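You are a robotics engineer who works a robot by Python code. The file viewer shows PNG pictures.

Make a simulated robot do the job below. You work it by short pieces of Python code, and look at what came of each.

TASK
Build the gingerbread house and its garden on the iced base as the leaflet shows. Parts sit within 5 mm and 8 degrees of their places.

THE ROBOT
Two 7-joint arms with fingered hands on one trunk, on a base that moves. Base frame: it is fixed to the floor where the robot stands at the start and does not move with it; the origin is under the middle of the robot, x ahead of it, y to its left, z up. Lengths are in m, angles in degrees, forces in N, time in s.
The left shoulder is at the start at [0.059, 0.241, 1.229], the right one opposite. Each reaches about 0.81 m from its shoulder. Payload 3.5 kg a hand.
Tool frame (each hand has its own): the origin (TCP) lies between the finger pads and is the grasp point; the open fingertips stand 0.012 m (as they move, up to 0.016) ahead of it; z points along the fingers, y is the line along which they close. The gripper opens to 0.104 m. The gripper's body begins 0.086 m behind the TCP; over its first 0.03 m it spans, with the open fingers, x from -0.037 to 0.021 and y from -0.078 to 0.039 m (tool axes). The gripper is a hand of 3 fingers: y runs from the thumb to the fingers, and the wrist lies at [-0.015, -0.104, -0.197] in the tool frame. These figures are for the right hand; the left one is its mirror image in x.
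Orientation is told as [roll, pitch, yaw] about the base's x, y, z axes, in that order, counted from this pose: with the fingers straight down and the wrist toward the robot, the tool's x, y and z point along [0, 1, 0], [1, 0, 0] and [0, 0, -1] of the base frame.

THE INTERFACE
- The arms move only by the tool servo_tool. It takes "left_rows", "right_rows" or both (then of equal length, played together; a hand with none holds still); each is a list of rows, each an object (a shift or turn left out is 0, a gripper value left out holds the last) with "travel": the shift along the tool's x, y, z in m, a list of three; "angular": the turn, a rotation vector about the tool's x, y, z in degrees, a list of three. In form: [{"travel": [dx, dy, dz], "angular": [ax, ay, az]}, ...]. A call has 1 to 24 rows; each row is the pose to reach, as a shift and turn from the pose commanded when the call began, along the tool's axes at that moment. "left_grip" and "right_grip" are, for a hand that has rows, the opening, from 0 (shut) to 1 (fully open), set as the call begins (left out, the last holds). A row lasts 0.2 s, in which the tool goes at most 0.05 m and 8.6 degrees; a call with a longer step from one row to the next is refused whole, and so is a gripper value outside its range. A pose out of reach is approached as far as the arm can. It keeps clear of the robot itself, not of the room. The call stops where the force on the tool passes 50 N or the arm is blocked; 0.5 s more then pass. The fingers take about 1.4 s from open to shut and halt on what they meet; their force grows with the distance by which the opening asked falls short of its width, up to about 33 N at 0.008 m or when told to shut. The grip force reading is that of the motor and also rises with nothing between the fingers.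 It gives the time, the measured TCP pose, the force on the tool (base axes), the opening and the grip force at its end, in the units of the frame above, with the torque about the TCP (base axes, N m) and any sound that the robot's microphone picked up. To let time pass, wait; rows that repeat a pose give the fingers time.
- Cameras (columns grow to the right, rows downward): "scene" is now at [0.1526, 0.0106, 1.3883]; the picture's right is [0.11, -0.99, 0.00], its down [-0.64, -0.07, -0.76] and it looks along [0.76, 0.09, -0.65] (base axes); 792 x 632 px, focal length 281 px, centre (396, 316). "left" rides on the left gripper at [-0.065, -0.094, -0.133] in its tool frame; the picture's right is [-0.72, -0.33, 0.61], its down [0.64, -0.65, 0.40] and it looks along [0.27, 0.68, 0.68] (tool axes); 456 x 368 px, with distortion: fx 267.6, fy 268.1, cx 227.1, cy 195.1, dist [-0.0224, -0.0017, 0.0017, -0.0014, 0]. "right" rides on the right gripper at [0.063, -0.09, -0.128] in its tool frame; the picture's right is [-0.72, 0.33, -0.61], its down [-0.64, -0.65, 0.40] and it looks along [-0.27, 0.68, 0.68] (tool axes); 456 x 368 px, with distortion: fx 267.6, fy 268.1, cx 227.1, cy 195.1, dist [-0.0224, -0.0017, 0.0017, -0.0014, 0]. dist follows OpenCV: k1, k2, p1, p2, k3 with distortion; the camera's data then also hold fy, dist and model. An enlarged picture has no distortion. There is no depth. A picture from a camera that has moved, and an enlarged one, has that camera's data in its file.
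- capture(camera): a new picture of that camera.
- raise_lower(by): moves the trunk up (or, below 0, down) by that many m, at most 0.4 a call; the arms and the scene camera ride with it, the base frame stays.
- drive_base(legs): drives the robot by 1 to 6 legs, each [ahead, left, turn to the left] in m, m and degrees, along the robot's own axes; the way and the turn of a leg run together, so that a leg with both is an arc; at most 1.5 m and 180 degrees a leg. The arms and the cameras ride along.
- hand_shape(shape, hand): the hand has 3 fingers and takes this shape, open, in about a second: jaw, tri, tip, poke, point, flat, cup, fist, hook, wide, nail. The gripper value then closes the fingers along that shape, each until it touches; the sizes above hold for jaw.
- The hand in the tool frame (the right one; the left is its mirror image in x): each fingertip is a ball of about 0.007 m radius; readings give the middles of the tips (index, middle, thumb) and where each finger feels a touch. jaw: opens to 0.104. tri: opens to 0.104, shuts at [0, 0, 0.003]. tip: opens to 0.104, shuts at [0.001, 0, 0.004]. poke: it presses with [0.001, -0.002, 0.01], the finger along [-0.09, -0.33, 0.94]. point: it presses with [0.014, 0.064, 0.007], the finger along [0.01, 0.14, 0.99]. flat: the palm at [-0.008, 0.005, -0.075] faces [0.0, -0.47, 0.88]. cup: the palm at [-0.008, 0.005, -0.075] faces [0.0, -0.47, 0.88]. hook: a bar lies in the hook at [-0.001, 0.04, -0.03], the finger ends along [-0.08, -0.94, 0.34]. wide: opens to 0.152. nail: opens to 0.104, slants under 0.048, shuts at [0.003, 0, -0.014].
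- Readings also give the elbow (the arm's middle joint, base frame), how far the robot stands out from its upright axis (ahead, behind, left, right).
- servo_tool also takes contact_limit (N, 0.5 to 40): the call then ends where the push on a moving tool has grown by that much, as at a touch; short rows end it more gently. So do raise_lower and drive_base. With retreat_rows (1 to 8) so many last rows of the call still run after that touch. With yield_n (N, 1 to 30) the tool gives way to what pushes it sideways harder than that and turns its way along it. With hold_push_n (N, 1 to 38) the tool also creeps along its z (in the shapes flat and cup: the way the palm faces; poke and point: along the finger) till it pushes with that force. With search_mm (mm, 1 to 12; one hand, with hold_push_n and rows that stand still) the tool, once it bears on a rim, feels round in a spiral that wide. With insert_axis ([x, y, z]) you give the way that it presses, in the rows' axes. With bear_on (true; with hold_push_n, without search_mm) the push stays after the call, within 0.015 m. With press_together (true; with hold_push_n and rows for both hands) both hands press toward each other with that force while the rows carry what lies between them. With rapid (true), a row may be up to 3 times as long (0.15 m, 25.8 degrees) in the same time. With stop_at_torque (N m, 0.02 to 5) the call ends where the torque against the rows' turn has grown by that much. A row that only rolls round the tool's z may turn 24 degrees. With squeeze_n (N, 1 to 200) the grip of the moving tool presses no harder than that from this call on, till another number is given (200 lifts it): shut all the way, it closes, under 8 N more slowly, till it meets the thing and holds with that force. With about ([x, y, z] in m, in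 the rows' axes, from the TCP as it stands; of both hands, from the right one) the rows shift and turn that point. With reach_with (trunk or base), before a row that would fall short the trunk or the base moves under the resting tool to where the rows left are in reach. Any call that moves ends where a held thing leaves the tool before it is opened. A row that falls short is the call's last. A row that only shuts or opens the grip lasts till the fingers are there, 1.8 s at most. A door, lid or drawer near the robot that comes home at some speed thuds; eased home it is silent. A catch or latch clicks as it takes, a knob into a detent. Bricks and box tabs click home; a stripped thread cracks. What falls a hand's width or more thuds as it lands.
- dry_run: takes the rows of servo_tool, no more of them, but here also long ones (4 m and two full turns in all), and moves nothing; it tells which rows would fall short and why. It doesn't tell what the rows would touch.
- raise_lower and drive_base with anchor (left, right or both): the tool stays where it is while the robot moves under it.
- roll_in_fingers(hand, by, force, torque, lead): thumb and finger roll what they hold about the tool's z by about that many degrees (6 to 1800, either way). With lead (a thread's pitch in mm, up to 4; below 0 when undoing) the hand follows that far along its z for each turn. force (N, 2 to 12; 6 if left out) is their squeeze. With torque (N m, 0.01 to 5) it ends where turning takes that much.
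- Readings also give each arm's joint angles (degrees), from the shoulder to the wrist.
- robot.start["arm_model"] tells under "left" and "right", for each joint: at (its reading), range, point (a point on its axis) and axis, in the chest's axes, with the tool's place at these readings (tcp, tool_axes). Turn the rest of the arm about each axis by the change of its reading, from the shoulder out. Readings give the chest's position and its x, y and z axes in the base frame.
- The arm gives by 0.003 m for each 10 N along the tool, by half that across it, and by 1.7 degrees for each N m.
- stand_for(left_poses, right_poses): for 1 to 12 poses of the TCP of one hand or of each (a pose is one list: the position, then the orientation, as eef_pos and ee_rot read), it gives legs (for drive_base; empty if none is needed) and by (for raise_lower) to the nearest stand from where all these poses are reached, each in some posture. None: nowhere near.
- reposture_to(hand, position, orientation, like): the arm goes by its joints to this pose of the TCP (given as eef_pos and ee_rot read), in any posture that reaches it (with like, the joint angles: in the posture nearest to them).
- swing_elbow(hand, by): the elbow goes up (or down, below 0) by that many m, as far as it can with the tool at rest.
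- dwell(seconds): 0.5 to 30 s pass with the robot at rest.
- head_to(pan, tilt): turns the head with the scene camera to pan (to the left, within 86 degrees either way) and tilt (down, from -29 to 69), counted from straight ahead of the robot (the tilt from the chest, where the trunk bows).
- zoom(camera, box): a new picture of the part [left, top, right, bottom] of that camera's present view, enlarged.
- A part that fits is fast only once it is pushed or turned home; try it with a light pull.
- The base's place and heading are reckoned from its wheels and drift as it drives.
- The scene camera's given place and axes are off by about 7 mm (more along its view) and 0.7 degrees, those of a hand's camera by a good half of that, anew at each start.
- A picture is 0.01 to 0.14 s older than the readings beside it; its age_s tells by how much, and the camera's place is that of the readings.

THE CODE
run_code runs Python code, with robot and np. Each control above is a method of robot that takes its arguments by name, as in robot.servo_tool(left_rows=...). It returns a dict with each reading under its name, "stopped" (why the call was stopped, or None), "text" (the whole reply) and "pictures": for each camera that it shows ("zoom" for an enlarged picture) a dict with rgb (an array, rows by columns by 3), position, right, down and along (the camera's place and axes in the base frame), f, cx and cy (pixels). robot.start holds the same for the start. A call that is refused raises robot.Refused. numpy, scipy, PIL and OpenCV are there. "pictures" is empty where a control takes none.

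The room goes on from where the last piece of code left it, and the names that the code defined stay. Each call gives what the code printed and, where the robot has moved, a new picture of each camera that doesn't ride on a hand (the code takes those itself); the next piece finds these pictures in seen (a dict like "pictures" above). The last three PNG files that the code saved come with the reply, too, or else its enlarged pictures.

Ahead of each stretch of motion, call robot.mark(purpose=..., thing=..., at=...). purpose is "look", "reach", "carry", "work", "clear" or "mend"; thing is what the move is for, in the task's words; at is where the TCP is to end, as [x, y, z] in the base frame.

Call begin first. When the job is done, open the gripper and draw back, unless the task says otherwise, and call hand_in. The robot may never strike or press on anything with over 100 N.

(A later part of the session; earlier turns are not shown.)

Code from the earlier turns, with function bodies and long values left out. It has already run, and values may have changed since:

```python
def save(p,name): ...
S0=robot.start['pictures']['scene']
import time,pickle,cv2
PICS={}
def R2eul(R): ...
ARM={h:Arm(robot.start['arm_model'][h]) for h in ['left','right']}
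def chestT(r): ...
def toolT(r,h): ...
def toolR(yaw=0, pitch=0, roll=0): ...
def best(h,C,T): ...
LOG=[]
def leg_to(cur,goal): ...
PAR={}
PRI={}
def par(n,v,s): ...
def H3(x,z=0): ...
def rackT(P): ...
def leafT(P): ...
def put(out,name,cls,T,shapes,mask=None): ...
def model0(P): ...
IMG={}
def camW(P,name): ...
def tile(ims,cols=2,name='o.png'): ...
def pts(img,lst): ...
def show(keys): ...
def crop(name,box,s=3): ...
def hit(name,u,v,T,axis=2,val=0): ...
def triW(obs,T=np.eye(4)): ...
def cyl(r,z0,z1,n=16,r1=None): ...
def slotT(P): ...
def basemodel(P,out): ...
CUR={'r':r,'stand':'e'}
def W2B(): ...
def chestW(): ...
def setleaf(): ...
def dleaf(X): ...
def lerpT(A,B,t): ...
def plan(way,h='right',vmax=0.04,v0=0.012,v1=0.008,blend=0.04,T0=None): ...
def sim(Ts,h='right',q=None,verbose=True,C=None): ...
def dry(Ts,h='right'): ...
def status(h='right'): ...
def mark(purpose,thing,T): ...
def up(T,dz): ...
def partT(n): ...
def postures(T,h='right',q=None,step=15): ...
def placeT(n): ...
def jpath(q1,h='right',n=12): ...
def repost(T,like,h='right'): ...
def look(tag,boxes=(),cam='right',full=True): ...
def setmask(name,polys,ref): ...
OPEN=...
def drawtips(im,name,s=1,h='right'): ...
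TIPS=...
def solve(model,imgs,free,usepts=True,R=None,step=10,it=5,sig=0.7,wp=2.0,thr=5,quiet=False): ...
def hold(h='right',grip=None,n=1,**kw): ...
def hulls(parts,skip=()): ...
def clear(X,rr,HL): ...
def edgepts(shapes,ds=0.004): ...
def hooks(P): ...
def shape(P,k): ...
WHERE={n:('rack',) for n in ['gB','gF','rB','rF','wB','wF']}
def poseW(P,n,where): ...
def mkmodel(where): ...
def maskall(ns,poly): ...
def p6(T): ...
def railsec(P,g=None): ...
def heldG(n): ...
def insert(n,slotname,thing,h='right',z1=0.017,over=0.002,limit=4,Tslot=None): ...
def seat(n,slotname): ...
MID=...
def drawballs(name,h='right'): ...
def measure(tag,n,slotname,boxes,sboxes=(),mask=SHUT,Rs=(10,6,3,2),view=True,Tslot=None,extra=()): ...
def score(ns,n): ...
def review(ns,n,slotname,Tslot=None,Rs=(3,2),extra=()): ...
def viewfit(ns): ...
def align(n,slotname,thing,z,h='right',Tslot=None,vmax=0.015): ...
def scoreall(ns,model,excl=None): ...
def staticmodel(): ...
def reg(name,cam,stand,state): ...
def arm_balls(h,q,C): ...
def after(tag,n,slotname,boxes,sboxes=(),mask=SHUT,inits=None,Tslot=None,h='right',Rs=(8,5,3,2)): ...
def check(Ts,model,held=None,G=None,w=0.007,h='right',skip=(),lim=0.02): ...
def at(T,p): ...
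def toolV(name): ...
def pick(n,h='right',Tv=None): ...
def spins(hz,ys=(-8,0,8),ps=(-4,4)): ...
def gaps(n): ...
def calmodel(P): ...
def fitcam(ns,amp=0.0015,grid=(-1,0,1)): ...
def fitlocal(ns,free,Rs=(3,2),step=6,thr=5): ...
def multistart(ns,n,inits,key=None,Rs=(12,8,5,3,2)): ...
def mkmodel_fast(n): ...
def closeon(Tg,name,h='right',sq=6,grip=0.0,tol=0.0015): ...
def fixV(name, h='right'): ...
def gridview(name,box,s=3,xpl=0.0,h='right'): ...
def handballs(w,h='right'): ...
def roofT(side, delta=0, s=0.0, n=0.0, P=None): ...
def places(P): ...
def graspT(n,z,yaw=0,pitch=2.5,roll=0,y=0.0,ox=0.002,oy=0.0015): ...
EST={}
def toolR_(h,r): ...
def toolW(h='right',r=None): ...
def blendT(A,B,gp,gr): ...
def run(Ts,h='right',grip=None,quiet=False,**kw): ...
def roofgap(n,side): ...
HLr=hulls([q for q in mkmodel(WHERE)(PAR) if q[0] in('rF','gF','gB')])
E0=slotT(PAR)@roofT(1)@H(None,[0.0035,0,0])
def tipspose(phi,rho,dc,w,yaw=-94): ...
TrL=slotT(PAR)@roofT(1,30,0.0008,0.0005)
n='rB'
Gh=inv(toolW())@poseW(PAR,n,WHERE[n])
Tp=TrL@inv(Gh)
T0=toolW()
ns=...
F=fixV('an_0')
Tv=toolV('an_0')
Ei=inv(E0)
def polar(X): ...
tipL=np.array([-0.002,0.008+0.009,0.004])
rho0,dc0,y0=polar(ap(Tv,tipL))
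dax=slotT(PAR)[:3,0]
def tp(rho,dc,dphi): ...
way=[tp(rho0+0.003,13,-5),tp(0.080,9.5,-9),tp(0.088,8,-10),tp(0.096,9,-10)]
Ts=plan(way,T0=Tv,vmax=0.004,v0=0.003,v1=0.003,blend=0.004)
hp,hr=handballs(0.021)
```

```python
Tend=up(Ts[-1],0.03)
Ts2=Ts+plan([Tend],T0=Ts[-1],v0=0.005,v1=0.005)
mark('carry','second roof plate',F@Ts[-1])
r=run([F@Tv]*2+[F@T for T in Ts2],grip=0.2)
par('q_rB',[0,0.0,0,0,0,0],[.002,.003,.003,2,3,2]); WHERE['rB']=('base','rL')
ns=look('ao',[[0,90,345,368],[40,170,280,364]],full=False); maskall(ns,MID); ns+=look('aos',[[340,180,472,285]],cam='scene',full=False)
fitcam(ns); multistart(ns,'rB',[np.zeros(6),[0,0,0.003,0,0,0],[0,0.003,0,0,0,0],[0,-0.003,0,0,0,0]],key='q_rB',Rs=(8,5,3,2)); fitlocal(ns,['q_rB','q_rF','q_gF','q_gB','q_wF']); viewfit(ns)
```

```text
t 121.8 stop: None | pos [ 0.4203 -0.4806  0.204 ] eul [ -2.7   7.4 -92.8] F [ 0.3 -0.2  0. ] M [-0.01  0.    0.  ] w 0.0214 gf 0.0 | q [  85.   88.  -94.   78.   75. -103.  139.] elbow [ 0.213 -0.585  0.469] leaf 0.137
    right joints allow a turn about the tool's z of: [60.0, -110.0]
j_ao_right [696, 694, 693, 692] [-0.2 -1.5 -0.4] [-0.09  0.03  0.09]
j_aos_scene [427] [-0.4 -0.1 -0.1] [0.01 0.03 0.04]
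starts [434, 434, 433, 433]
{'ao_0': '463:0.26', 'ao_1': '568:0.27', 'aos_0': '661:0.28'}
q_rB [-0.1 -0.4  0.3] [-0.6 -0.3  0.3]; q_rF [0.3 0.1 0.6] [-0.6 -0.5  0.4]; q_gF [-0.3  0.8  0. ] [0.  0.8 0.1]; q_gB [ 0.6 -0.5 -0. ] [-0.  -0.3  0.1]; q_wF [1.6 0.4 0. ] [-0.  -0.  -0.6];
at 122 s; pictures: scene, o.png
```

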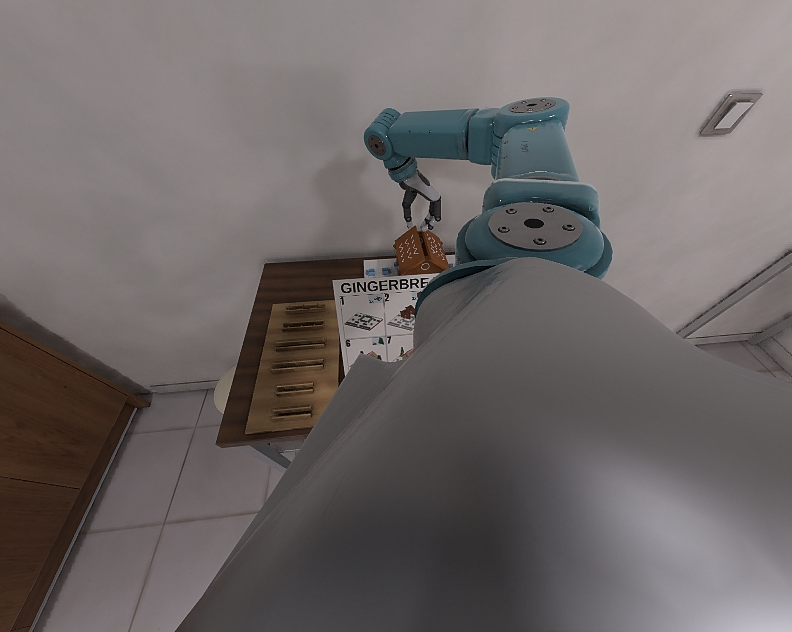

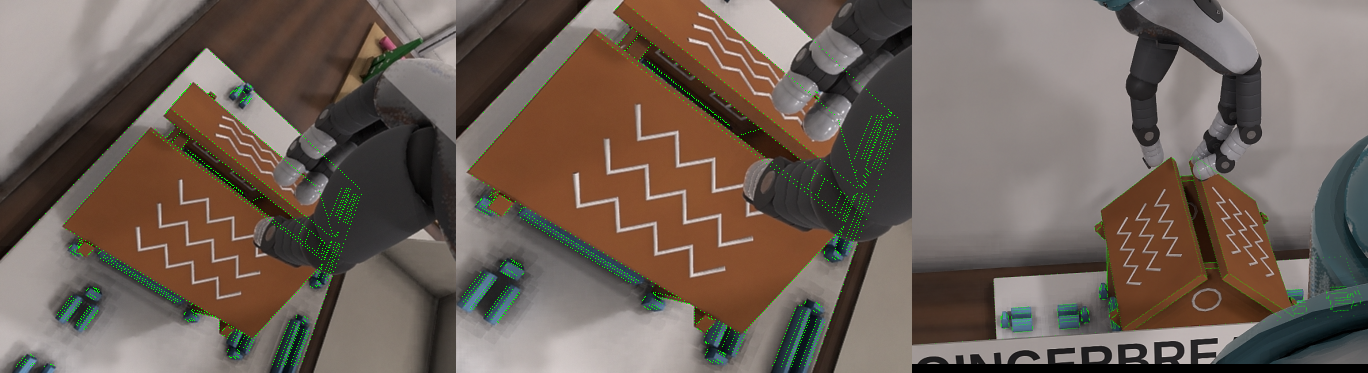

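```python
for n in ['rF','rB']: PRI['q_'+n]=(PAR['q_'+n].copy(),np.array([.001,.0015,.001,.7,.7,.5]))
PICS['a_S0']=S0; reg('a_S0','scene','a','a')
for uv in [(553,263),(573,270),(588,270)]: print(hit('a_S0',*uv,np.eye(4),2,0.016))
del IMG['a_S0']
print('stand now',inv(W2B())@H3([*CUR['r']['robot x, y, heading']]), 'chest',chestW()[:3,3])
Crob=inv(H3(CUR['r']['robot x, y, heading']))@chestT(CUR['r'])
def standW(d,v,hd): return H(Rz(hd),[d,v,-0.85])@Crob
S=slotT(PAR); pl=places(PAR)
def tg(n,z,yaw,roll=0,pitch=0): return S@pl[n]@H(toolR(yaw,pitch,roll),[0,0,z])
KK={'ridge':S@H(toolR(90),[0.05,0,0.14]),'tL':tg('tL',0.08,0),'tL90':tg('tL',0.11,90),'tR90':tg('tR',0.11,90),'lL':tg('lL',0.07,90),'mL':tg('mL',0.065,180),'fL2':tg('fL2',0.035,180),'fL1':tg('fL1',0.035,180),'fR2':tg('fR2',0.035,180),
 'pNear':H(toolR(0),[0.05,-0.84,0.05]),'pNear180':H(toolR(180),[0.05,-0.84,0.05]),'pLamp':H(toolR(0),[0.06,-0.93,0.09]),'pFar':H(toolR(0),[0.42,-0.84,0.03])}
print(list(KK))
for hd in [-45,-58,-70]:
  for v in [-0.55,-0.62,-0.69]:
        C=standW(-0.285,v,hd); out=[]
        for k,T in KK.items():
            b,dist=best('left',C,T); out.append('  --   ' if b is None else '%3d/%3d'%(b[0]*1000,dist*1000))
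        print(hd,v,' '.join(out))
```

```text
[ 0.0997 -0.9509  0.016 ]
[ 0.027  -0.9499  0.016 ]
[-0.0129 -0.9889  0.016 ]
stand now [[ 0.5284 -0.849   0.     -0.287 ]
 [ 0.849   0.5284  0.     -0.3656]
 [ 0.      0.      1.     -0.85  ]
 [ 0.      0.      0.      1.    ]] chest [-0.2772 -0.3475  0.4775]
['ridge', 'tL', 'tL90', 'tR90', 'lL', 'mL', 'fL2', 'fL1', 'fR2', 'pNear', 'pNear180', 'pLamp', 'pFar']
-45 -0.55  51/539  84/468  71/542   --     47/457  54/539  59/499  73/500  71/545  56/476  21/556  28/542   --   
-45 -0.62  53/518  59/480  76/537   --     60/452  43/537  40/506  59/497  77/519  51/417  33/502  55/478   --   
-45 -0.69  55/505  45/502  87/541  60/562  72/457  24/544  15/524  42/504  80/502  38/360  38/452  52/415  48/547
-58 -0.55  48/499  27/451  72/512  52/575  36/428  60/512  41/479  75/473  89/504  47/434  31/506  65/496   --   
-58 -0.62  49/483  35/471 100/514  58/546  53/430  42/516  30/494  42/478  94/483  33/376  40/453  52/432  61/539
-58 -0.69  76/476  59/501 119/525  58/524  70/444  19/530   3/518  31/492  85/472  18/323  44/405  36/370  74/504
-70 -0.55  62/473  41/452  91/498  58/541  44/415  37/501  13/477  24/463 101/476  34/393  45/462  57/451  65/541
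-70 -0.62  70/463  43/479 105/507  59/516  54/426  23/512  13/499  13/474  64/462  16/338  49/412  38/388  81/503
-70 -0.69  81/464  17/515 108/525  66/500  73/448   4/532   6/529  12/496  31/457   6/291  49/368  18/329  90/472
at 122 s; pictures: none, as the robot has not moved
```

```python
T0=toolW(); Trest=H(toolR(-15),[0.24,-0.24,0.335])
TsR=plan([up(T0,0.05),Trest],blend=0.04,vmax=0.045); qR=sim(TsR); check(TsR,mkmodel(WHERE),w=0.021)
Cnew=standW(-0.287,-0.62,-58); Tready=H(toolR(-10),[0.27,-0.84,0.335])
Tc=inv(Cnew)@Tready; qL,ok=ARM['left'].ik(Tc,[88,58,-98,110,49,-94,114],200); print(qL.round(),ok)
for qq in ARM['left'].selfmotion(Tc,qL,20,6): print(qq.round(),arm_balls('left',qq,Cnew)[2][3].round(3))
def sweep(qs,goal,n=16):
    cur=inv(W2B())@H3(CUR['r']['robot x, y, heading']); c=[cur[0,3],cur[1,3],np.degrees(np.arctan2(cur[1,0],cur[0,0]))]; L=leg_to(c,goal); out=[]
    for t in np.linspace(0,1,n):
        a=np.radians(L[2]*t); k=np.sinc(a/2/np.pi); p=np.array(c[:2])+Rz(c[2]+L[2]*t/2)[:2,:2]@np.array(L[:2])*t*k
        C=standW(p[0],p[1],c[2]+L[2]*t); row=[round(p[0],3),round(p[1],2)]
        for h,q in qs.items():
            pts_,rr,P=arm_balls(h,q,C); hp,hr=handballs(0.1,h); X=np.vstack([pts_,ap(C@ARM[h].fk(q)[0],hp)]); R_=np.r_[rr,hr]; row+=[round((dleaf(X)-R_).min(),3),round((X[:,0]+R_).max(),2)]
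        out.append(row)
    return L,np.array(out)
L,o=sweep({'right':qR,'left':qL},[-0.287,-0.62,-58]); print(L);print(o)
print(hit('e_gable',0,0,np.eye(4),2,0)); PICS['e_S']=PICS['e_scene']; reg('e_S','scene','e','e'); print([hit('e_S',*uv,np.eye(4),2,-0.85) for uv in [(138,408),(30,625)]]); del IMG['e_S']
```

```text
sim rows 14 ok True leaf 0.128 self 0.166 margin 0 q [ 144.   60. -138.  128.   79.  -99.  129.] elbow [ 0.216 -0.489  0.592]
near: 
[ 102.   61.  -91.  113.   60. -100.   96.] True
[ 136.   53. -133.  113.   73.  -81.  104.] [ 0.218 -0.539  0.595]
[ 125.   58. -120.  113.   68.  -89.  101.] [ 0.23  -0.535  0.562]
[ 114.   60. -105.  113.   64.  -95.   98.] [ 0.237 -0.535  0.532]
[ 102.   61.  -91.  113.   60. -100.   96.] [ 0.241 -0.538  0.504]
[  91.   60.  -77.  113.   56. -106.   92.] [ 0.242 -0.542  0.477]
[  80.   58.  -63.  113.   51. -111.   88.] [ 0.24  -0.55   0.448]
[-0.00024337518028177217, -0.30373168251929783, -116.1]
[[-0.287 -0.37   0.071  0.31   0.598 -0.22 ]
 [-0.271 -0.38   0.065  0.34   0.533 -0.13 ]
 [-0.256 -0.39   0.08   0.35   0.463 -0.05 ]
 [-0.243 -0.41   0.089  0.35   0.394  0.03 ]
 [-0.233 -0.42   0.089  0.34   0.328  0.1  ]
 [-0.225 -0.44   0.08   0.32   0.268  0.16 ]
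 [-0.22  -0.46   0.066  0.28   0.21   0.23 ]
 [-0.217 -0.48   0.093  0.25   0.144  0.29 ]
 [-0.217 -0.5    0.157  0.21   0.103  0.34 ]
 [-0.22  -0.52   0.23   0.17   0.113  0.39 ]
 [-0.225 -0.54   0.291  0.11   0.132  0.41 ]
 [-0.233 -0.56   0.353  0.05   0.14   0.43 ]
 [-0.243 -0.58   0.418 -0.02   0.137  0.42 ]
 [-0.256 -0.59   0.486 -0.1    0.124  0.41 ]
 [-0.271 -0.61   0.553 -0.18   0.11   0.38 ]
 [-0.287 -0.62   0.59  -0.26   0.143  0.34 ]]
[0.5913 0.0979 0.    ]
[array([ 0.4966,  0.9338, -0.85  ]), array([-0.2889,  0.9721, -0.85  ])]
at 122 s; pictures: none, as the robot has not moved
```

```python
for Trest in [H(toolR(-20,25),[0.29,-0.27,0.33]),H(toolR(0,25),[0.29,-0.27,0.33]),H(toolR(20,20),[0.25,-0.2,0.33])]:
    TsR=plan([up(T0,0.04),Trest],blend=0.04,vmax=0.045); qR=sim(TsR)
def curW():
    cur=inv(W2B())@H3(CUR['r']['robot x, y, heading']); return [cur[0,3],cur[1,3],np.degrees(np.arctan2(cur[1,0],cur[0,0]))]
c=curW(); goal=[-0.287,-0.62,-58]; wps=[c]+[[-0.297 if 0<t<1 else goal[0],c[1]+(goal[1]-c[1])*t,c[2]+(goal[2]-c[2])*t] for t in (0.25,0.5,0.75,1)]
legs=[leg_to(a,b) for a,b in zip(wps[:-1],wps[1:])]; print(legs)
jpath(qL,'left',8)
```

```text
sim rows 14 ok True leaf 0.108 self 0.158 margin 0 q [ 134.   56. -142.  130.   60. -114.  141.] elbow [ 0.222 -0.455  0.581]
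sim rows 16 ok True leaf 0.105 self 0.148 margin 0 q [ 134.   74. -138.  142.   37. -110.  117.] elbow [ 0.227 -0.533  0.526]
sim rows 18 ok True leaf 0.102 self 0.140 margin 2 q [  94.   75.  -90.  141.   34. -103.   98.] elbow [ 0.235 -0.516  0.478]
[[-0.051625082720198584, -0.03960165575601393, -29.025000000000006], [-0.016161766955525993, -0.062212876521865745, -29.025000000000006], [0.01605316044163579, -0.06224098935657079, -29.024999999999977], [0.05156920171730116, -0.039679067724031465, -29.025000000000006]]
[-0.222  0.127  0.336] 0.493; [-0.22   0.135  0.339] 0.488; [-0.225  0.146  0.34 ] 0.488; [-0.236  0.16   0.339] 0.495; [-0.253  0.177  0.339] 0.510; [-0.276  0.195  0.338] 0.533; [-0.303  0.214  0.337] 0.564; [-0.335  0.231  0.335] 0.598;
at 122 s; pictures: none, as the robot has not moved
```

```python
qR=np.array([100,60,-90,113,60,-100,100.]); q0=np.array(CUR['r']['right_joint angles'])
Tj=[chestW()@ARM['right'].fk(q0+(qR-q0)*t)[0] for t in np.linspace(0,1,12)]; jpath(qR,'right',7); check(Tj,mkmodel(WHERE),w=0.021,lim=0.05)
def sweep2(qs,wps):
    for a,b in zip(wps[:-1],wps[1:]):
        for t in (0.33,0.66,1):
            x=np.array(a)+(np.array(b)-a)*t; C=standW(*x); row=[]
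            for h,q in qs.items():
                pts_,rr,P=arm_balls(h,q,C); hp,hr=handballs(0.1,h); X=np.vstack([pts_,ap(C@ARM[h].fk(q)[0],hp)]); R_=np.r_[rr,hr]; row+=[round((dleaf(X)-R_).min(),3),round((X[:,0]+R_).max(),2),round((X[:,0]-R_).min(),2)]
            print(np.round(x,2),np.array(row))
sweep2({'right':qR,'left':qL},wps)
```

```text
[ 0.42  -0.481  0.205] 0.137; [ 0.412 -0.408  0.214] 0.137; [ 0.396 -0.34   0.23 ] 0.139; [ 0.371 -0.278  0.249] 0.142; [ 0.34  -0.223  0.272] 0.147; [ 0.303 -0.176  0.297] 0.153; [ 0.262 -0.137  0.323] 0.161; 
near: 0 h40rB | 1 h50rB
[-0.29 -0.39 48.52] [ 0.073  0.36  -0.14   0.526 -0.13  -0.58 ]
[-0.29 -0.41 38.94] [ 0.079  0.37  -0.17   0.445 -0.05  -0.5  ]
[-0.3  -0.43 29.07] [ 0.079  0.36  -0.2    0.361  0.02  -0.44 ]
[-0.3  -0.45 19.5 ] [ 0.068  0.34  -0.24   0.281  0.09  -0.4  ]
[-0.3  -0.47  9.92] [ 0.05   0.3   -0.27   0.207  0.16  -0.36 ]
[-0.3  -0.49  0.05] [ 0.096  0.24  -0.31   0.108  0.24  -0.31 ]
[-0.3  -0.51 -9.53] [ 0.192  0.17  -0.35   0.054  0.3   -0.27 ]
[ -0.3   -0.53 -19.11] [ 0.271  0.1   -0.39   0.072  0.34  -0.24 ]
[ -0.3   -0.56 -28.98] [ 0.354  0.03  -0.43   0.087  0.37  -0.2  ]
[ -0.29  -0.58 -38.55] [ 0.436 -0.04  -0.49   0.093  0.38  -0.17 ]
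[ -0.29  -0.6  -48.13] [ 0.516 -0.12  -0.57   0.089  0.37  -0.14 ]
[ -0.29  -0.62 -58.  ] [ 0.59  -0.21  -0.65   0.143  0.34  -0.12 ]
at 122 s; pictures: none, as the robot has not moved
```

```python
def repost(T,like,h='right'):
    TB_=W2B()@T
    r=robot.reposture_to(hand=h,position=[float(x) for x in TB_[:3,3]],orientation=[float(x) for x in R2eul(TB_[:3,:3])],like=[float(x) for x in like])
    CUR['r']=r; LOG.append({k:v for k,v in r.items() if k!='pictures'}); EST[h]=blendT(TB_,toolT(r,h),0.5,0.3); status(h); return r
Trest=chestW()@ARM['right'].fk(qR)[0]; mark('clear','second roof plate',Trest); r=repost(Trest,qR,'right')
Tl=chestW()@ARM['left'].fk(qL)[0]; mark('reach','ridge stick',Tready); r=repost(Tl,qL,'left')
qs={h:np.array(r[h+'_joint angles']) for h in ARM}; Crob=inv(H3(CUR['r']['robot x, y, heading']))@chestT(CUR['r'])
ok=all(np.abs(qs[h]-q).max()<15 for h,q in (('right',qR),('left',qL))); print(ok,Crob[:3,3])
if ok:
    r=robot.head_to(pan=62,tilt=50); CUR['r']=r
    c=curW(); wps=[c]+[[-0.297 if 0<t<1 else goal[0],c[1]+(goal[1]-c[1])*t,c[2]+(goal[2]-c[2])*t] for t in (0.25,0.5,0.75,1)]
    legs=[leg_to(a,b) for a,b in zip(wps[:-1],wps[1:])]
    r=robot.drive_base(legs=legs); CUR['r']=r; EST.clear(); par('st_g',[0,0,0],[.02,.02,2]); CUR['stand']='g'; print(curW()); status('left')
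    ns=look('ba',[],cam='left'); ns+=look('bas',[],cam='scene'); viewfit(ns)
```

```text
t 123.5 stop: None | pos [ 0.262  -0.1369  0.3233] eul [1.9 1.2 7.3] F [0.4 0.1 0.3] M [-0.01  0.01  0.01] w 0.0214 gf 0.0 | q [ 101.   60.  -91.  113.   60. -100.  100.] elbow [ 0.24 -0.44  0.5 ] leaf 0.162
t 125.8 stop: None | pos [-0.334   0.2324  0.3341] eul [  0.    0.1 106.1] F [0.7 0.8 0.4] M [-0.02 -0.02  0.03] w 0.1036 gf 0.0 | q [ 102.   61.  -91.  113.   60. -100.   96.] elbow [-0.592  0.074  0.505] leaf 0.600
True [0.0211 0.0014 1.33  ]
[np.float64(-0.2841732609327406), np.float64(-0.6163215831345354), np.float64(-56.800000000000004)]
t 134.7 stop: None | pos [ 0.2734 -0.8226  0.3339] eul [ 0.   0.1 -8.6] F [ 0.9 -0.2  0. ] M [-0.03  0.01  0.02] w 0.1036 gf 0.0 | q [ 102.   61.  -91.  113.   60. -100.   96.] elbow [ 0.236 -0.52   0.506] leaf 0.168
at 135 s; pictures: scene, o.png
```

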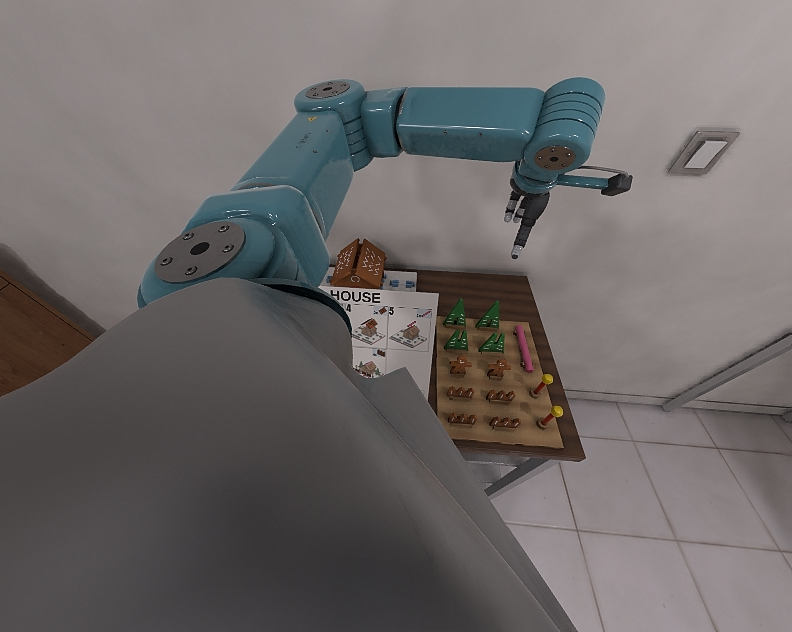

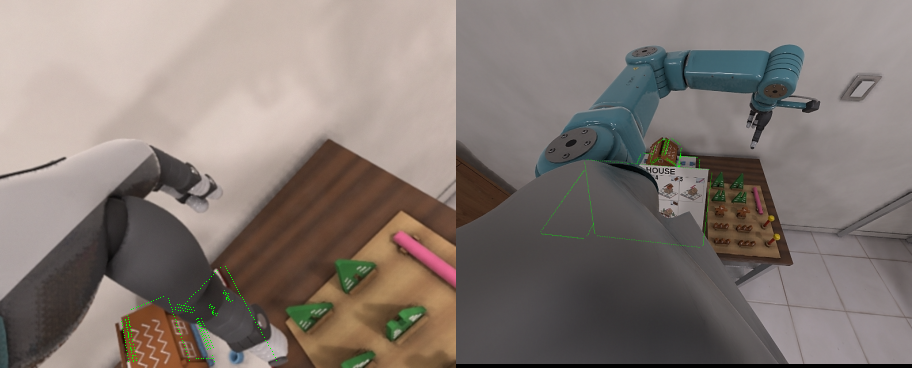

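```python
del IMG['bas']
nsS=look('bas',[[430,285,562,390],[432,355,580,460],[310,225,442,330],[470,170,602,275]],cam='scene',full=False)
nsL=look('ba',[[270,195,456,368],[100,250,300,368],[140,140,260,237],[210,280,320,368]],cam='left',full=False)
save(PICS['bas_0'],'o.png'); save(PICS['bas_1'],'o2.png')
M=mesh(mkmodel(WHERE)(PAR)); tile([overlay(PICS['bas_2'],camW(PAR,'bas_2'),M,step=3)],1,'o3.png')
```

```text
at 135 s; pictures: o.png, o2.png, o3.png
```

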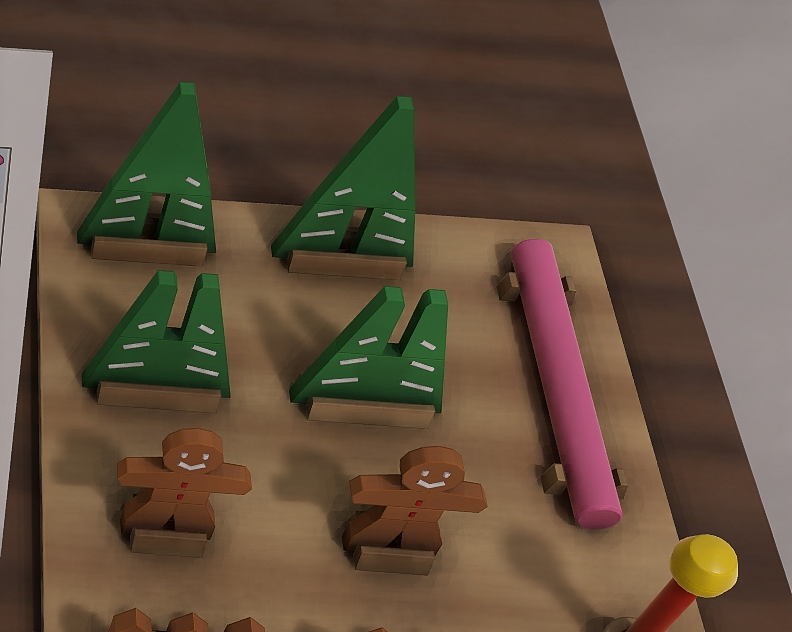

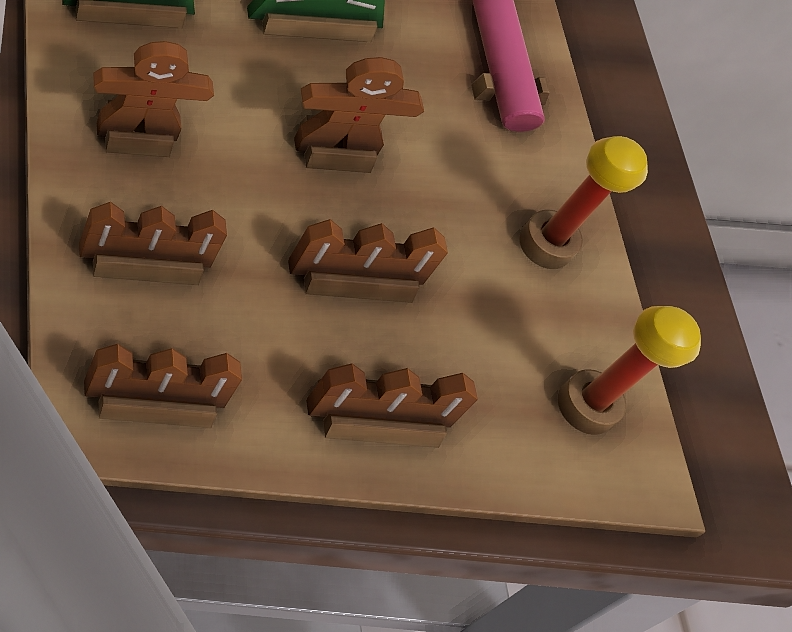

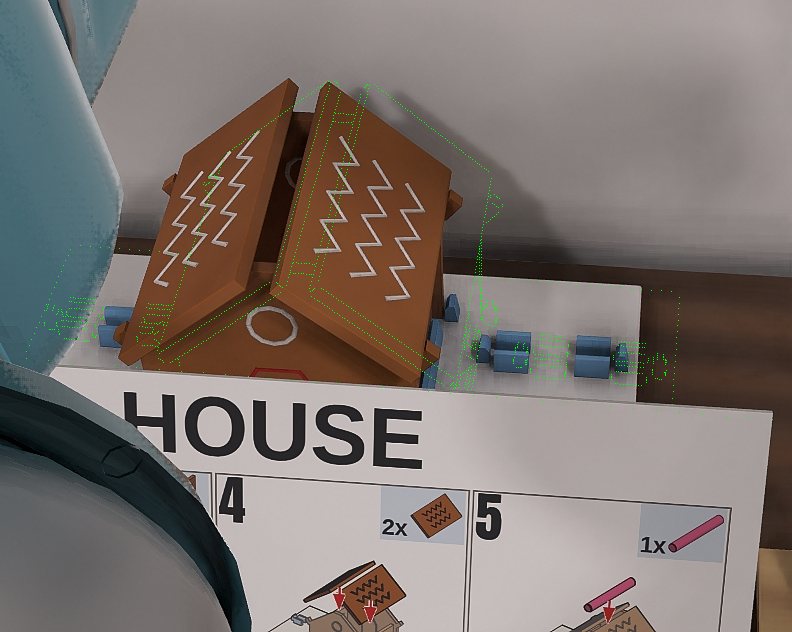

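```python
pts('bas_2',[('base',7,641,286),('rF',3,328,82),('rF',0,452,172),('rB',2,289,78),('rB',3,237,281),('rB',0,119,357),('rF',2,280,282)])
m=mkmodel(WHERE)
solve(m,['bas_2'],['st_g'])
for R in (5,3,2): solve(m,['bas_2'],['st_g','j_bas_scene'],R=R,step=6,quiet=R>2)
show(['st_g','j_bas_scene']); print(curW())
zr=PAR['zt'][0]+PAR['rackdim'][2]; I4=np.eye(4)
A=hit('bas_0',40,189,I4,2,zr);B=hit('bas_0',590,225,I4,2,zr);C_=hit('bas_1',704,531,I4,2,zr); D_=hit('bas_1',29,360,I4,2,zr); print(A,B,C_,D_)
print('leaf TR',hit('bas_2',772,411,leafT(PAR),2,PAR['leafdim'][1]))
M=mesh(m(PAR)); tile([overlay(PICS[k],camW(PAR,k),M,step=3) for k in nsL[:2]]+[drawtips(PICS[k]['rgb'].copy(),k,h='left') for k in nsL[2:]]); tile([drawtips(PICS['bas_3']['rgb'].copy(),'bas_3',h='left')],1,'o2.png')
```

```text
{'bas_2': [1.2, 1.6, 1.1, 0.8, 1.6, 1.2, 2.5]}
{'bas_2': '696:0.33'}
st_g [ 0.0147 -0.0064 -1.5571] ± [0.0016 0.0011 0.1229]
j_bas_scene [ 0.      0.0002  0.0002 -0.0051  0.0862 -0.0567] ± [0.0009 0.0007 0.0006 0.0195 0.0814 0.0939]
[np.float64(-0.2861295074944403), np.float64(-0.6147709334463967), np.float64(-58.35709804253489)]
[ 0.3249 -0.7307  0.0158] [ 0.3204 -0.9901  0.0158] [-0.0146 -0.982   0.0158] [ 0.0355 -0.7229  0.0158]
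leaf TR [ 0.1531 -0.4196  0.2585]
at 135 s; pictures: o.png, o2.png
```

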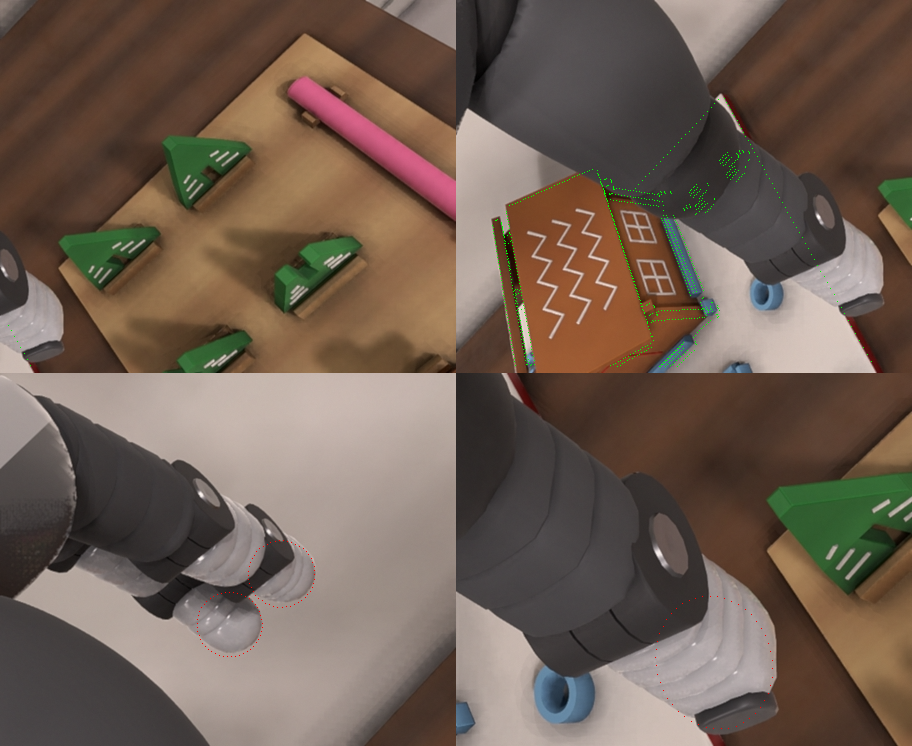

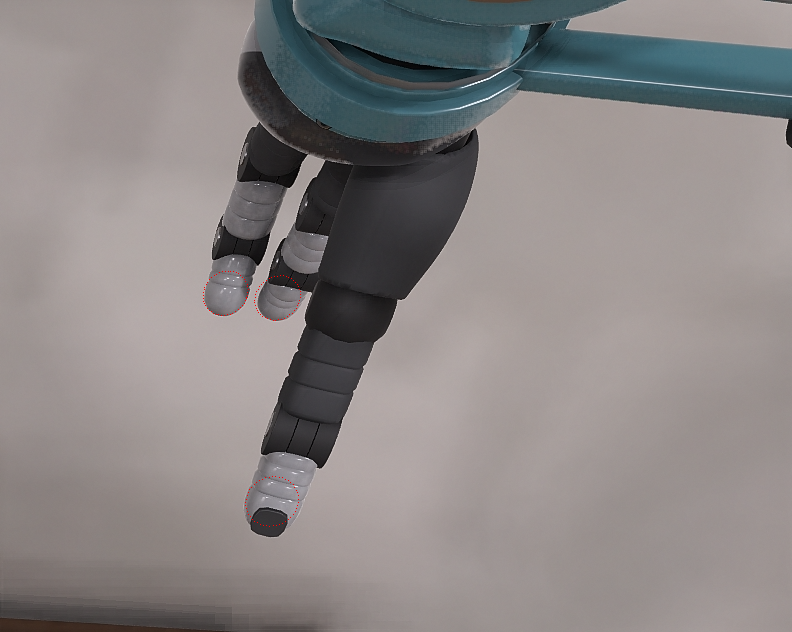

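```python
par('rack2',[0.155,-0.856,-1.2],[.01,.01,2]); par('rack2dim',[0.1675,0.13,0.0],[.005,.005,.001])
def rack2T(P): return H3(P['rack2'],P['zt'][0]+P['rackdim'][2]+P['rack2dim'][2])
T2=rack2T(PAR)
def outline(img,feet,ptsl):
    F_=np.array([hit(img,*uv,T2) for uv in feet]); x=F_[:,0].mean(); yc=F_[:,1].mean()
    print('front x %.4f yc %.4f half %.4f'%(x,yc,abs(F_[0,1]-F_[1,1])/2),F_[:,0].round(4),[ (hit(img,*uv,T2,0,x)[1:]-[yc,0]).round(4).tolist() for uv in ptsl])
outline('bas_0',[(78,243),(216,253)],[(179,94),(195,95),(152,194),(169,196)])
outline('bas_0',[(272,256),(414,267)],[(397,109),(413,110)])
outline('bas_0',[(83,386),(230,398)],[(158,283),(175,284),(200,286),(218,287),(163,340),(184,341)])
outline('bas_0',[(290,402),(442,414)],[(385,301),(447,305)])
for n,uv in dict(lampB=(552,239),lampF=(594,401)).items(): print(n,hit('bas_1',*uv,T2,2,0.01))
print('lamp heads',hit('bas_1',618,164,T2,0,hit('bas_1',552,239,T2,2,0.01)[0]),hit('bas_1',668,336,T2,0,hit('bas_1',594,401,T2,2,0.01)[0]))
print('ridge',triW([('bas_0',(532,246)),('ba_0',(298,86))],T2),hit('bas_0',599,517,T2,2,0.008),hit('bas_0',531,255,T2,2,0.008))
def gcrop(name,box,s):
    im=crop(name,box,s).copy()
    for x in range((box[0]//20+1)*20,box[2],20): cv2.putText(im,str(x),((x-box[0])*s-10,10),0,0.35,(255,255,0),1); im[12:18,(x-box[0])*s]=255
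    for y in range((box[1]//20+1)*20,box[3],20): cv2.putText(im,str(y),(0,(y-box[1])*s+3),0,0.35,(255,255,0),1); im[(y-box[1])*s,24:30]=255
    return im
tile([gcrop('bas_0',[100,415,270,570],3),gcrop('bas_1',[65,320,255,440],3)],2)
```

```text
front x 0.1355 yc 0.0795 half 0.0320 [0.1357 0.1354] [[0.004, 0.1041], [-0.0026, 0.1042], [0.0042, 0.0388], [-0.0035, 0.0382]]
front x 0.1356 yc -0.0109 half 0.0325 [0.136  0.1353] [[0.004, 0.1036], [-0.0026, 0.1036]]
front x 0.0555 yc 0.0796 half 0.0318 [0.0558 0.0552] [[0.0126, 0.0775], [0.0059, 0.0776], [-0.0041, 0.0774], [-0.0112, 0.0776], [0.0039, 0.0389], [-0.0048, 0.0392]]
front x 0.0552 yc -0.0106 half 0.0325 [0.0554 0.055 ] [[0.0127, 0.0766], [-0.0116, 0.0768]]
lampB [-0.054  -0.0942  0.01  ]
lampF [-0.1234 -0.0946  0.01  ]
lamp heads [-0.054  -0.0939  0.0783] [-0.1234 -0.0942  0.0775]
ridge (array([ 0.1434, -0.0939,  0.012 ]), [0.9, 0.9]) [ 0.0049 -0.0958  0.008 ] [ 0.1407 -0.0951  0.008 ]
at 135 s; pictures: o.png
```

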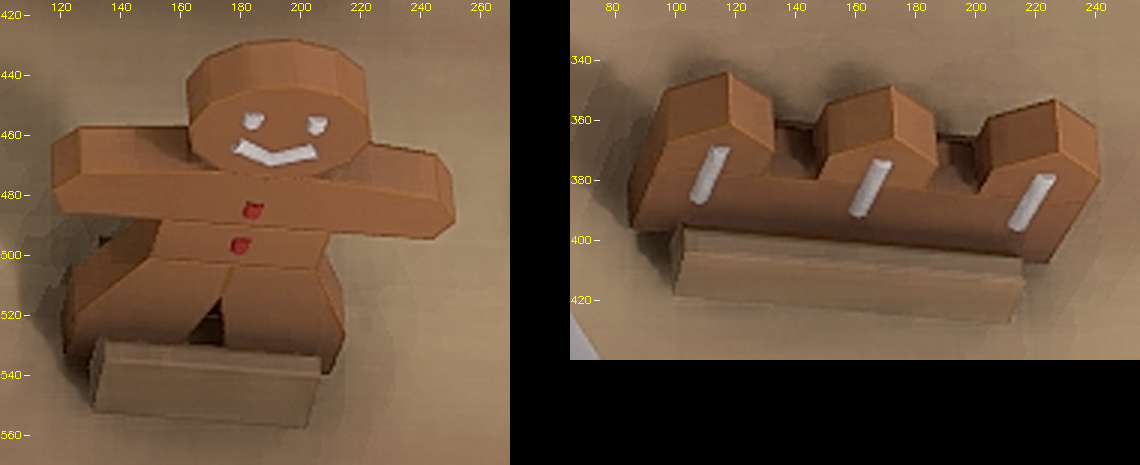

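```python
outline('bas_0',[(122,536),(211,541)],[(125,524),(215,527),(151,501),(206,505),(154,488),(210,492),(121,485),(118,478),(127,470),(241,477),(251,488),(245,494),(164,462),(196,444),(223,464),(190,474)])
outline('bas_0',[(345,553),(439,559)],[(436,461)])
outline('bas_1',[(87,396),(224,408)],[(98,373),(118,360),(133,372),(128,379),(147,380),(151,374),(172,365),(188,376),(205,377),(227,369),(242,381)])
outline('bas_1',[(310,415),(453,428)],[(355,381)])
outline('bas_1',[(82,255),(212,267)],[(113,216)])
outline('bas_1',[(292,272),(426,285)],[(329,233)])
print(PICS['bas_0']['f'],PICS['bas_1']['f'],np.linalg.norm(camW(PAR,'bas_0')[:3,3]-ap(T2,[0.005,-0.095,0.01])))
Tc=camW(PAR,'bas_1')
for X,w in [([-0.1234,-0.0942,0.078],66),([-0.1234,-0.0942,0.04],27),([0.005,-0.095,0.01],42)]: print(w*((ap(T2,X)-Tc[:3,3])@Tc[:3,2])/PICS['bas_1']['f'])
```

```text
front x -0.0159 yc 0.0794 half 0.0181 [-0.0163 -0.0154] [[0.0183, 0.0092], [-0.0173, 0.0123], [0.0111, 0.0288], [-0.0104, 0.0289], [0.0117, 0.0388], [-0.01, 0.039], [0.0246, 0.0392], [0.0265, 0.0442], [0.0241, 0.0506], [-0.0194, 0.0518], [-0.0248, 0.0443], [-0.0235, 0.0395], [0.0112, 0.0584], [0.0018, 0.0728], [-0.0108, 0.0602], [-0.0, 0.0512]]
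front x -0.0159 yc -0.0116 half 0.0189 [-0.0162 -0.0156] [[0.004, 0.0735]]
front x -0.1351 yc 0.0794 half 0.0277 [-0.1351 -0.1352] [[0.0273, 0.0258], [0.0219, 0.0407], [0.0142, 0.0299], [0.0149, 0.0222], [0.0075, 0.0228], [0.0071, 0.0294], [0.0011, 0.0403], [-0.007, 0.0305], [-0.0136, 0.031], [-0.0199, 0.0409], [-0.0281, 0.0301]]
front x -0.1352 yc -0.0113 half 0.0285 [-0.1351 -0.1354] [[0.0218, 0.0399]]
front x -0.0744 yc 0.0790 half 0.0279 [-0.0741 -0.0748] [[0.0211, 0.0398]]
front x -0.0746 yc -0.0116 half 0.0284 [-0.0741 -0.0751] [[0.0236, 0.0403]]
1687.3 1504.8 0.7729531928819352
0.024253694098307892
0.010442847711239267
0.01918981506185802
at 135 s; pictures: none, as the robot has not moved
```

```python
import fit
def mesh(parts):
    Vs=[];Es=[];Fs=[];cl=[];nm=[];nb=[];o=0
    for it in parts:
        name,c,Vx,n=it[:4]; E,F=topo(n); N=np.full((len(E),2),-1); mk=it[4] if len(it)>4 else None
        if isinstance(mk,str):
            i=np.arange(n); N[2*n:]=np.c_[(i-1)%n,(i+1)%n]+o
            if mk=='sil': E=E[2*n:];N=N[2*n:]
        elif mk is not None: E=E[mk];N=N[mk]
        Vs.append(Vx);Es.append(E+o);Fs.append(F+o);nb.append(N);cl+=[c]*len(E);nm+=[name]*len(E);o+=len(Vx)
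    return np.vstack(Vs),np.vstack(Es),np.vstack(Fs),np.array(cl),np.array(nm),np.vstack(nb)
def samples(p,Tc,M,step=8):
    Vx,E,F,cl,nm,nb=M; h,w=p['rgb'].shape[:2]; o=Tc[:3,3]
    zc=(Vx-o)@Tc[:3,2]; uv=project(p,Tc,Vx); ln=np.linalg.norm(uv[E[:,0]]-uv[E[:,1]],axis=1)
    nn=np.cross(Vx[E[:,0]]-o,Vx[E[:,1]]-o); sil=(nb[:,0]<0)|(((Vx[nb[:,0]]-o)*nn).sum(1)*((Vx[nb[:,1]]-o)*nn).sum(1)>0)
    ei=[];tt=[]
    for k in np.where((ln>5)&(zc[E].min(1)>0.02)&sil)[0]:
        n=int(min(max(1,ln[k]//step),60)); t=(np.arange(n)+0.5)/n; m=min(0.3,3/ln[k]); ei+=[k]*n; tt+=list(m+t*(1-2*m))
    ei=np.array(ei,int);tt=np.array(tt)
    A=Vx[E[ei,0]];B=Vx[E[ei,1]];X=A+(B-A)*tt[:,None]; x=project(p,Tc,X)
    ok=(x[:,0]>6)&(x[:,0]<w-6)&(x[:,1]>6)&(x[:,1]<h-6)
    Y=(X-o)@Tc[:3,:3]; ok&=(np.hypot(Y[:,0],Y[:,1])<1.9*Y[:,2])
    ei,tt,X,x,A,B=[a[ok] for a in (ei,tt,X,x,A,B)]
    ok=visible(o,X,Vx,F,0.0008); ei,tt,X,x,A,B=[a[ok] for a in (ei,tt,X,x,A,B)]
    d=project(p,Tc,X+(B-A)*1e-3)-x; d/=np.linalg.norm(d,axis=1)[:,None]+1e-15
    return ei,tt,x,d
fit.samples=samples; fit.mesh=mesh
par('tu',[0.032,0.104,0.0035,0.004,0.039],[.001,.002,.001,.0005,.002]); par('tb',[0.0775,0.012,0.004,0.039,0.005],[.002,.001,.0005,.002,.001])
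par('mn',[0.018,0.011,0.029,0.039,0.051,0.025,0.0615,0.0115],.0015); par('fn',[0.028,0.022,0.007,0.030,0.040],.0015)
par('lp',[0.005,0.078,0.0115,0.011,0.007],[.0005,.003,.001,.002,.002]); par('rk',[0.009,0.07],[.001,.004])
_shape=shape
def em(n,drop): # edge list without the given outline edges
    return [i for i in range(3*n) if not (i<2*n and i%n in drop)]
def shapeM(P,k):
    t=P['th'][0]/2; S=[]
    def add(poly,drop=(),mirror=False):
        Vx,n=prism(poly,-t,t); S.append((Vx,n,em(n,drop)))
        if mirror: S.append((Vx*[1,-1,1],n,em(n,drop)))
    if k in 'grw': return [(Vx,n,None) for Vx,n in _shape(P,k)]
    if k=='u':
        w,h,wt,g,hs=P['tu']; ws=w+(wt-w)*hs/h
        add([(-ws,hs),(-g,hs),(g,hs),(ws,hs),(wt,h),(-wt,h)],(0,2)); add([(g,0),(w,0),(ws,hs),(g,hs)],(2,),True)
    if k=='b':
        w=P['tu'][0]; h,wt,g,hs,g2=P['tb']; ws=w+(wt-w)*hs/h
        add([(-w,0),(w,0),(ws,hs),(g,hs),(-g,hs),(-ws,hs)],(2,4)); add([(g,hs),(ws,hs),(wt,h),(g2,h)],(0,),True)
    if k=='m':
        f,b,z1,z2,z3,a,zh,rh=P['mn']
        add([(0.004,0),(f,0),(f,0.010),(b,z1),(0,z1)],(3,),True); add(rect(-b,b,z1,z2),(0,2))
        add([(-b,z2),(b,z2),(a-0.001,z2),(a+0.001,(z2+z3)/2),(a-0.003,z3),(0.005,z3),(-0.005,z3),(-a+0.003,z3),(-a-0.001,(z2+z3)/2),(-a+0.001,z2)],(0,5))
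        an=np.arange(12)*np.pi/6; add(np.c_[rh*np.sin(an),zh-rh*np.cos(an)],(0,11))
    if k=='f':
        w,z1,pw,z2,z3=P['fn']; add(rect(-w,w,0,z1),(2,))
        for c in (-w+pw,0,w-pw): add([(c-pw,z1),(c+pw,z1),(c+pw,z2),(c,z3),(c-pw,z2)],(0,))
    if k=='l':
        r_,zc,rh,hh,rt=P['lp']; S.append(cyl(r_,0,zc-hh,24)+('sil',)); S.append(cyl(rt,zc-hh,zc,16,rh)+('sil',)); S.append(cyl(rh,zc,zc+hh,16,rt)+('sil',))
        Vx,n=cyl(r_,0,0.0002,12); S.append((Vx,n,list(range(n))))
    if k=='k':
        Vx,n=cyl(P['rk'][0],-P['rk'][1],P['rk'][1],24); S.append((Vx[:,[2,0,1]],n,'smooth'))
    return S
def shape(P,k): return [s[:2] for s in shapeM(P,k)]
CLS={'u':'green','b':'green','l':'red','k':'pink'}
def putpart(out,P,n,T):
    for i,(Vx,nn,mk) in enumerate(shapeM(P,n[0])): out.append((n,'yellow' if n[0]=='l' and i in(1,2) else CLS.get(n[0],'gin'),ap(T,Vx),nn,mk))
R2=dict(u1=(0.139,0.0795),u2=(0.139,-0.0105),b1=(0.059,0.0795),b2=(0.059,-0.0105),m1=(-0.0124,0.0795),m2=(-0.0124,-0.0105),f1=(-0.071,0.0795),f2=(-0.071,-0.0105),f3=(-0.1317,0.0795),f4=(-0.1317,-0.0105),l1=(-0.054,-0.094),l2=(-0.1234,-0.094),k=(0.075,-0.095))
for n,(x,y) in R2.items():
    par('p_'+n,[x,y,0.011 if n=='k' else 0,0,0,0],[.003,.002,.003 if n=='k' else 1e-4,0.05,0.5,0.5]); WHERE[n]=('rack2',)
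def poseW(P,n,where):
    if where[0]=='rack': return rackT(P)@H6(P['p_'+n])
    if where[0]=='rack2': return rack2T(P)@H6(P['p_'+n])
    if where[0]=='base': return slotT(P)@places(P)[where[1]]@H6(P['q_'+n])
    if where[0]=='hand': return where[1]@H6(P['h_'+n])
def mkmodel(where):
    where=dict(where)
    def model(P):
        out=[q for q in model0(P) if q[0] in('base','leaf')]; basemodel(P,out)
        a,b,c=P['rack2dim']; put(out,'rack2','wood',rack2T(P),[prism(rect(-b,b,-0.004,0),-a,a)],[2,6,10,11])
        for n,w in where.items(): putpart(out,P,n,poseW(P,n,w))
        return out
    return model
def mkmodel_fast(n):
    w=WHERE[n]; allp=mkmodel(WHERE)(PAR); c=poseW(PAR,n,w)[:3,3]
    occ=[(q[0],'occ',q[2],q[3],[]) for q in allp if q[0]!=n and (q[0]=='leaf' or np.linalg.norm(q[2].mean(0)-c)<0.14)]
    def model(P):
        out=[]; putpart(out,P,n,poseW(P,n,w)); return out+occ
    return model
def rackmodel(P):
    out=[]; a,b,c=P['rack2dim']; put(out,'rack2','wood',rack2T(P),[prism(rect(-b,b,-0.004,0),-a,a)],[2,6,10,11])
    for n in R2:
        if WHERE[n][0]=='rack2': putpart(out,P,n,poseW(P,n,WHERE[n]))
    return out
def maskall(ns,poly):
    for n in ns:
        if IMG[n]['cam']=='right': setmask(n,poly,PICS['f'])
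        if IMG[n]['cam']=='left': setmask(n,[[(454.2-u,v) for u,v in pl_] for pl_ in poly],PICS['a_left'])
maskall(nsL,OPEN)
for n in ['ba_2','ba_3','bas_3']: PICS[n]['noedge']=True
TIPS+=[('ba_2','left',0,(283,575-373),3),('ba_2','left',1,(228,622-373),3),('bas_3','left',0,(277,297),2),('bas_3','left',1,(226,294),2),('bas_3','left',2,(271,506),4)]
dims=['tu','tb','mn','fn','lp','rk','rack2','rack2dim']+['p_'+n for n in R2]
t0=time.time()
for R in (5,3): solve(rackmodel,['bas_0','bas_1'],dims,R=R,step=5,it=3,quiet=R>3)
print(time.time()-t0); show(dims[:8]+['p_k','p_l1','p_l2'])
M=mesh(rackmodel(PAR)); tile([overlay(PICS['bas_0'],camW(PAR,'bas_0'),M,step=2,col=(255,255,0))],1); tile([overlay(PICS['bas_1'],camW(PAR,'bas_1'),M,step=2)[100:470,40:760]],1,'o2.png')
```

```text
Traceback (most recent call last):
  File "code98", line 100, in <module>
    for R in (5,3): solve(rackmodel,['bas_0','bas_1'],dims,R=R,step=5,it=3,quiet=R>3)
                    ~~~~~^^^^^^^^^^^^^^^^^^^^^^^^^^^^^^^^^^^^^^^^^^^^^^^^^^^^^^^^^^^^
  File "code33", line 10, in solve
    if R is not None and not PICS[n].get('noedge'): d['e']=search(PICS[n],camW(PAR,n),M,R=R,step=step,thr=thr)
                                                           ~~~~~~^^^^^^^^^^^^^^^^^^^^^^^^^^^^^^^^^^^^^^^^^^^^^
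ValueError: too many values to unpack (expected 5)
at 135 s; pictures: none, as the robot has not moved
```

```python
print(search.__globals__ is fit.__dict__)
search.__globals__['samples']=samples; overlay.__globals__['samples']=samples
t0=time.time()
for R in (5,3): solve(rackmodel,['bas_0','bas_1'],dims,R=R,step=5,it=3,quiet=R>3)
print(time.time()-t0); show(dims[:8]+['p_k','p_l1','p_l2'])
M=mesh(rackmodel(PAR)); tile([overlay(PICS['bas_0'],camW(PAR,'bas_0'),M,step=2,col=(255,255,0))],1); tile([overlay(PICS['bas_1'],camW(PAR,'bas_1'),M,step=2)[100:470,40:760]],1,'o2.png')
```

```text
False
{'bas_0': '1278:0.21', 'bas_1': '1022:0.24'}
2.720660924911499
tu [0.0325 0.1034 0.0034 0.0041 0.0386] ± [0.0001 0.0006 0.0001 0.0001 0.0007]
tb [0.0774 0.012  0.004  0.0395 0.0041] ± [0.0005 0.0001 0.0002 0.0005 0.0002]
mn [0.0182 0.011  0.0285 0.0375 0.0492 0.0251 0.0607 0.0115] ± [0.0001 0.0002 0.0008 0.0005 0.0005 0.0001 0.0005 0.0001]
fn [0.0282 0.0211 0.007  0.0299 0.0375] ± [0.0001 0.0008 0.0001 0.0004 0.0004]
lp [0.0048 0.0773 0.0116 0.011  0.0071] ± [0.0001 0.0018 0.0003 0.0019 0.0008]
rk [0.008  0.0706] ± [0.0001 0.0026]
rack2 [ 0.1552 -0.8562 -1.2286] ± [0.0006 0.0003 0.0394]
rack2dim [ 0.1676  0.1301 -0.0001] ± [0.0003 0.0002 0.0009]
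p_k [ 0.0747 -0.0952  0.0109 -0.      0.04   -0.0508] ± [0.0025 0.0012 0.0023 0.05   0.4417 0.2395]
p_l1 [-0.0538 -0.0938 -0.     -0.0001  0.0014 -0.015 ] ± [0.0011 0.001  0.0001 0.0498 0.2941 0.4989]
p_l2 [-0.1238 -0.0937 -0.     -0.0012  0.0899  0.0017] ± [0.0009 0.001  0.0001 0.0499 0.3255 0.4997]
at 135 s; pictures: o.png, o2.png
```

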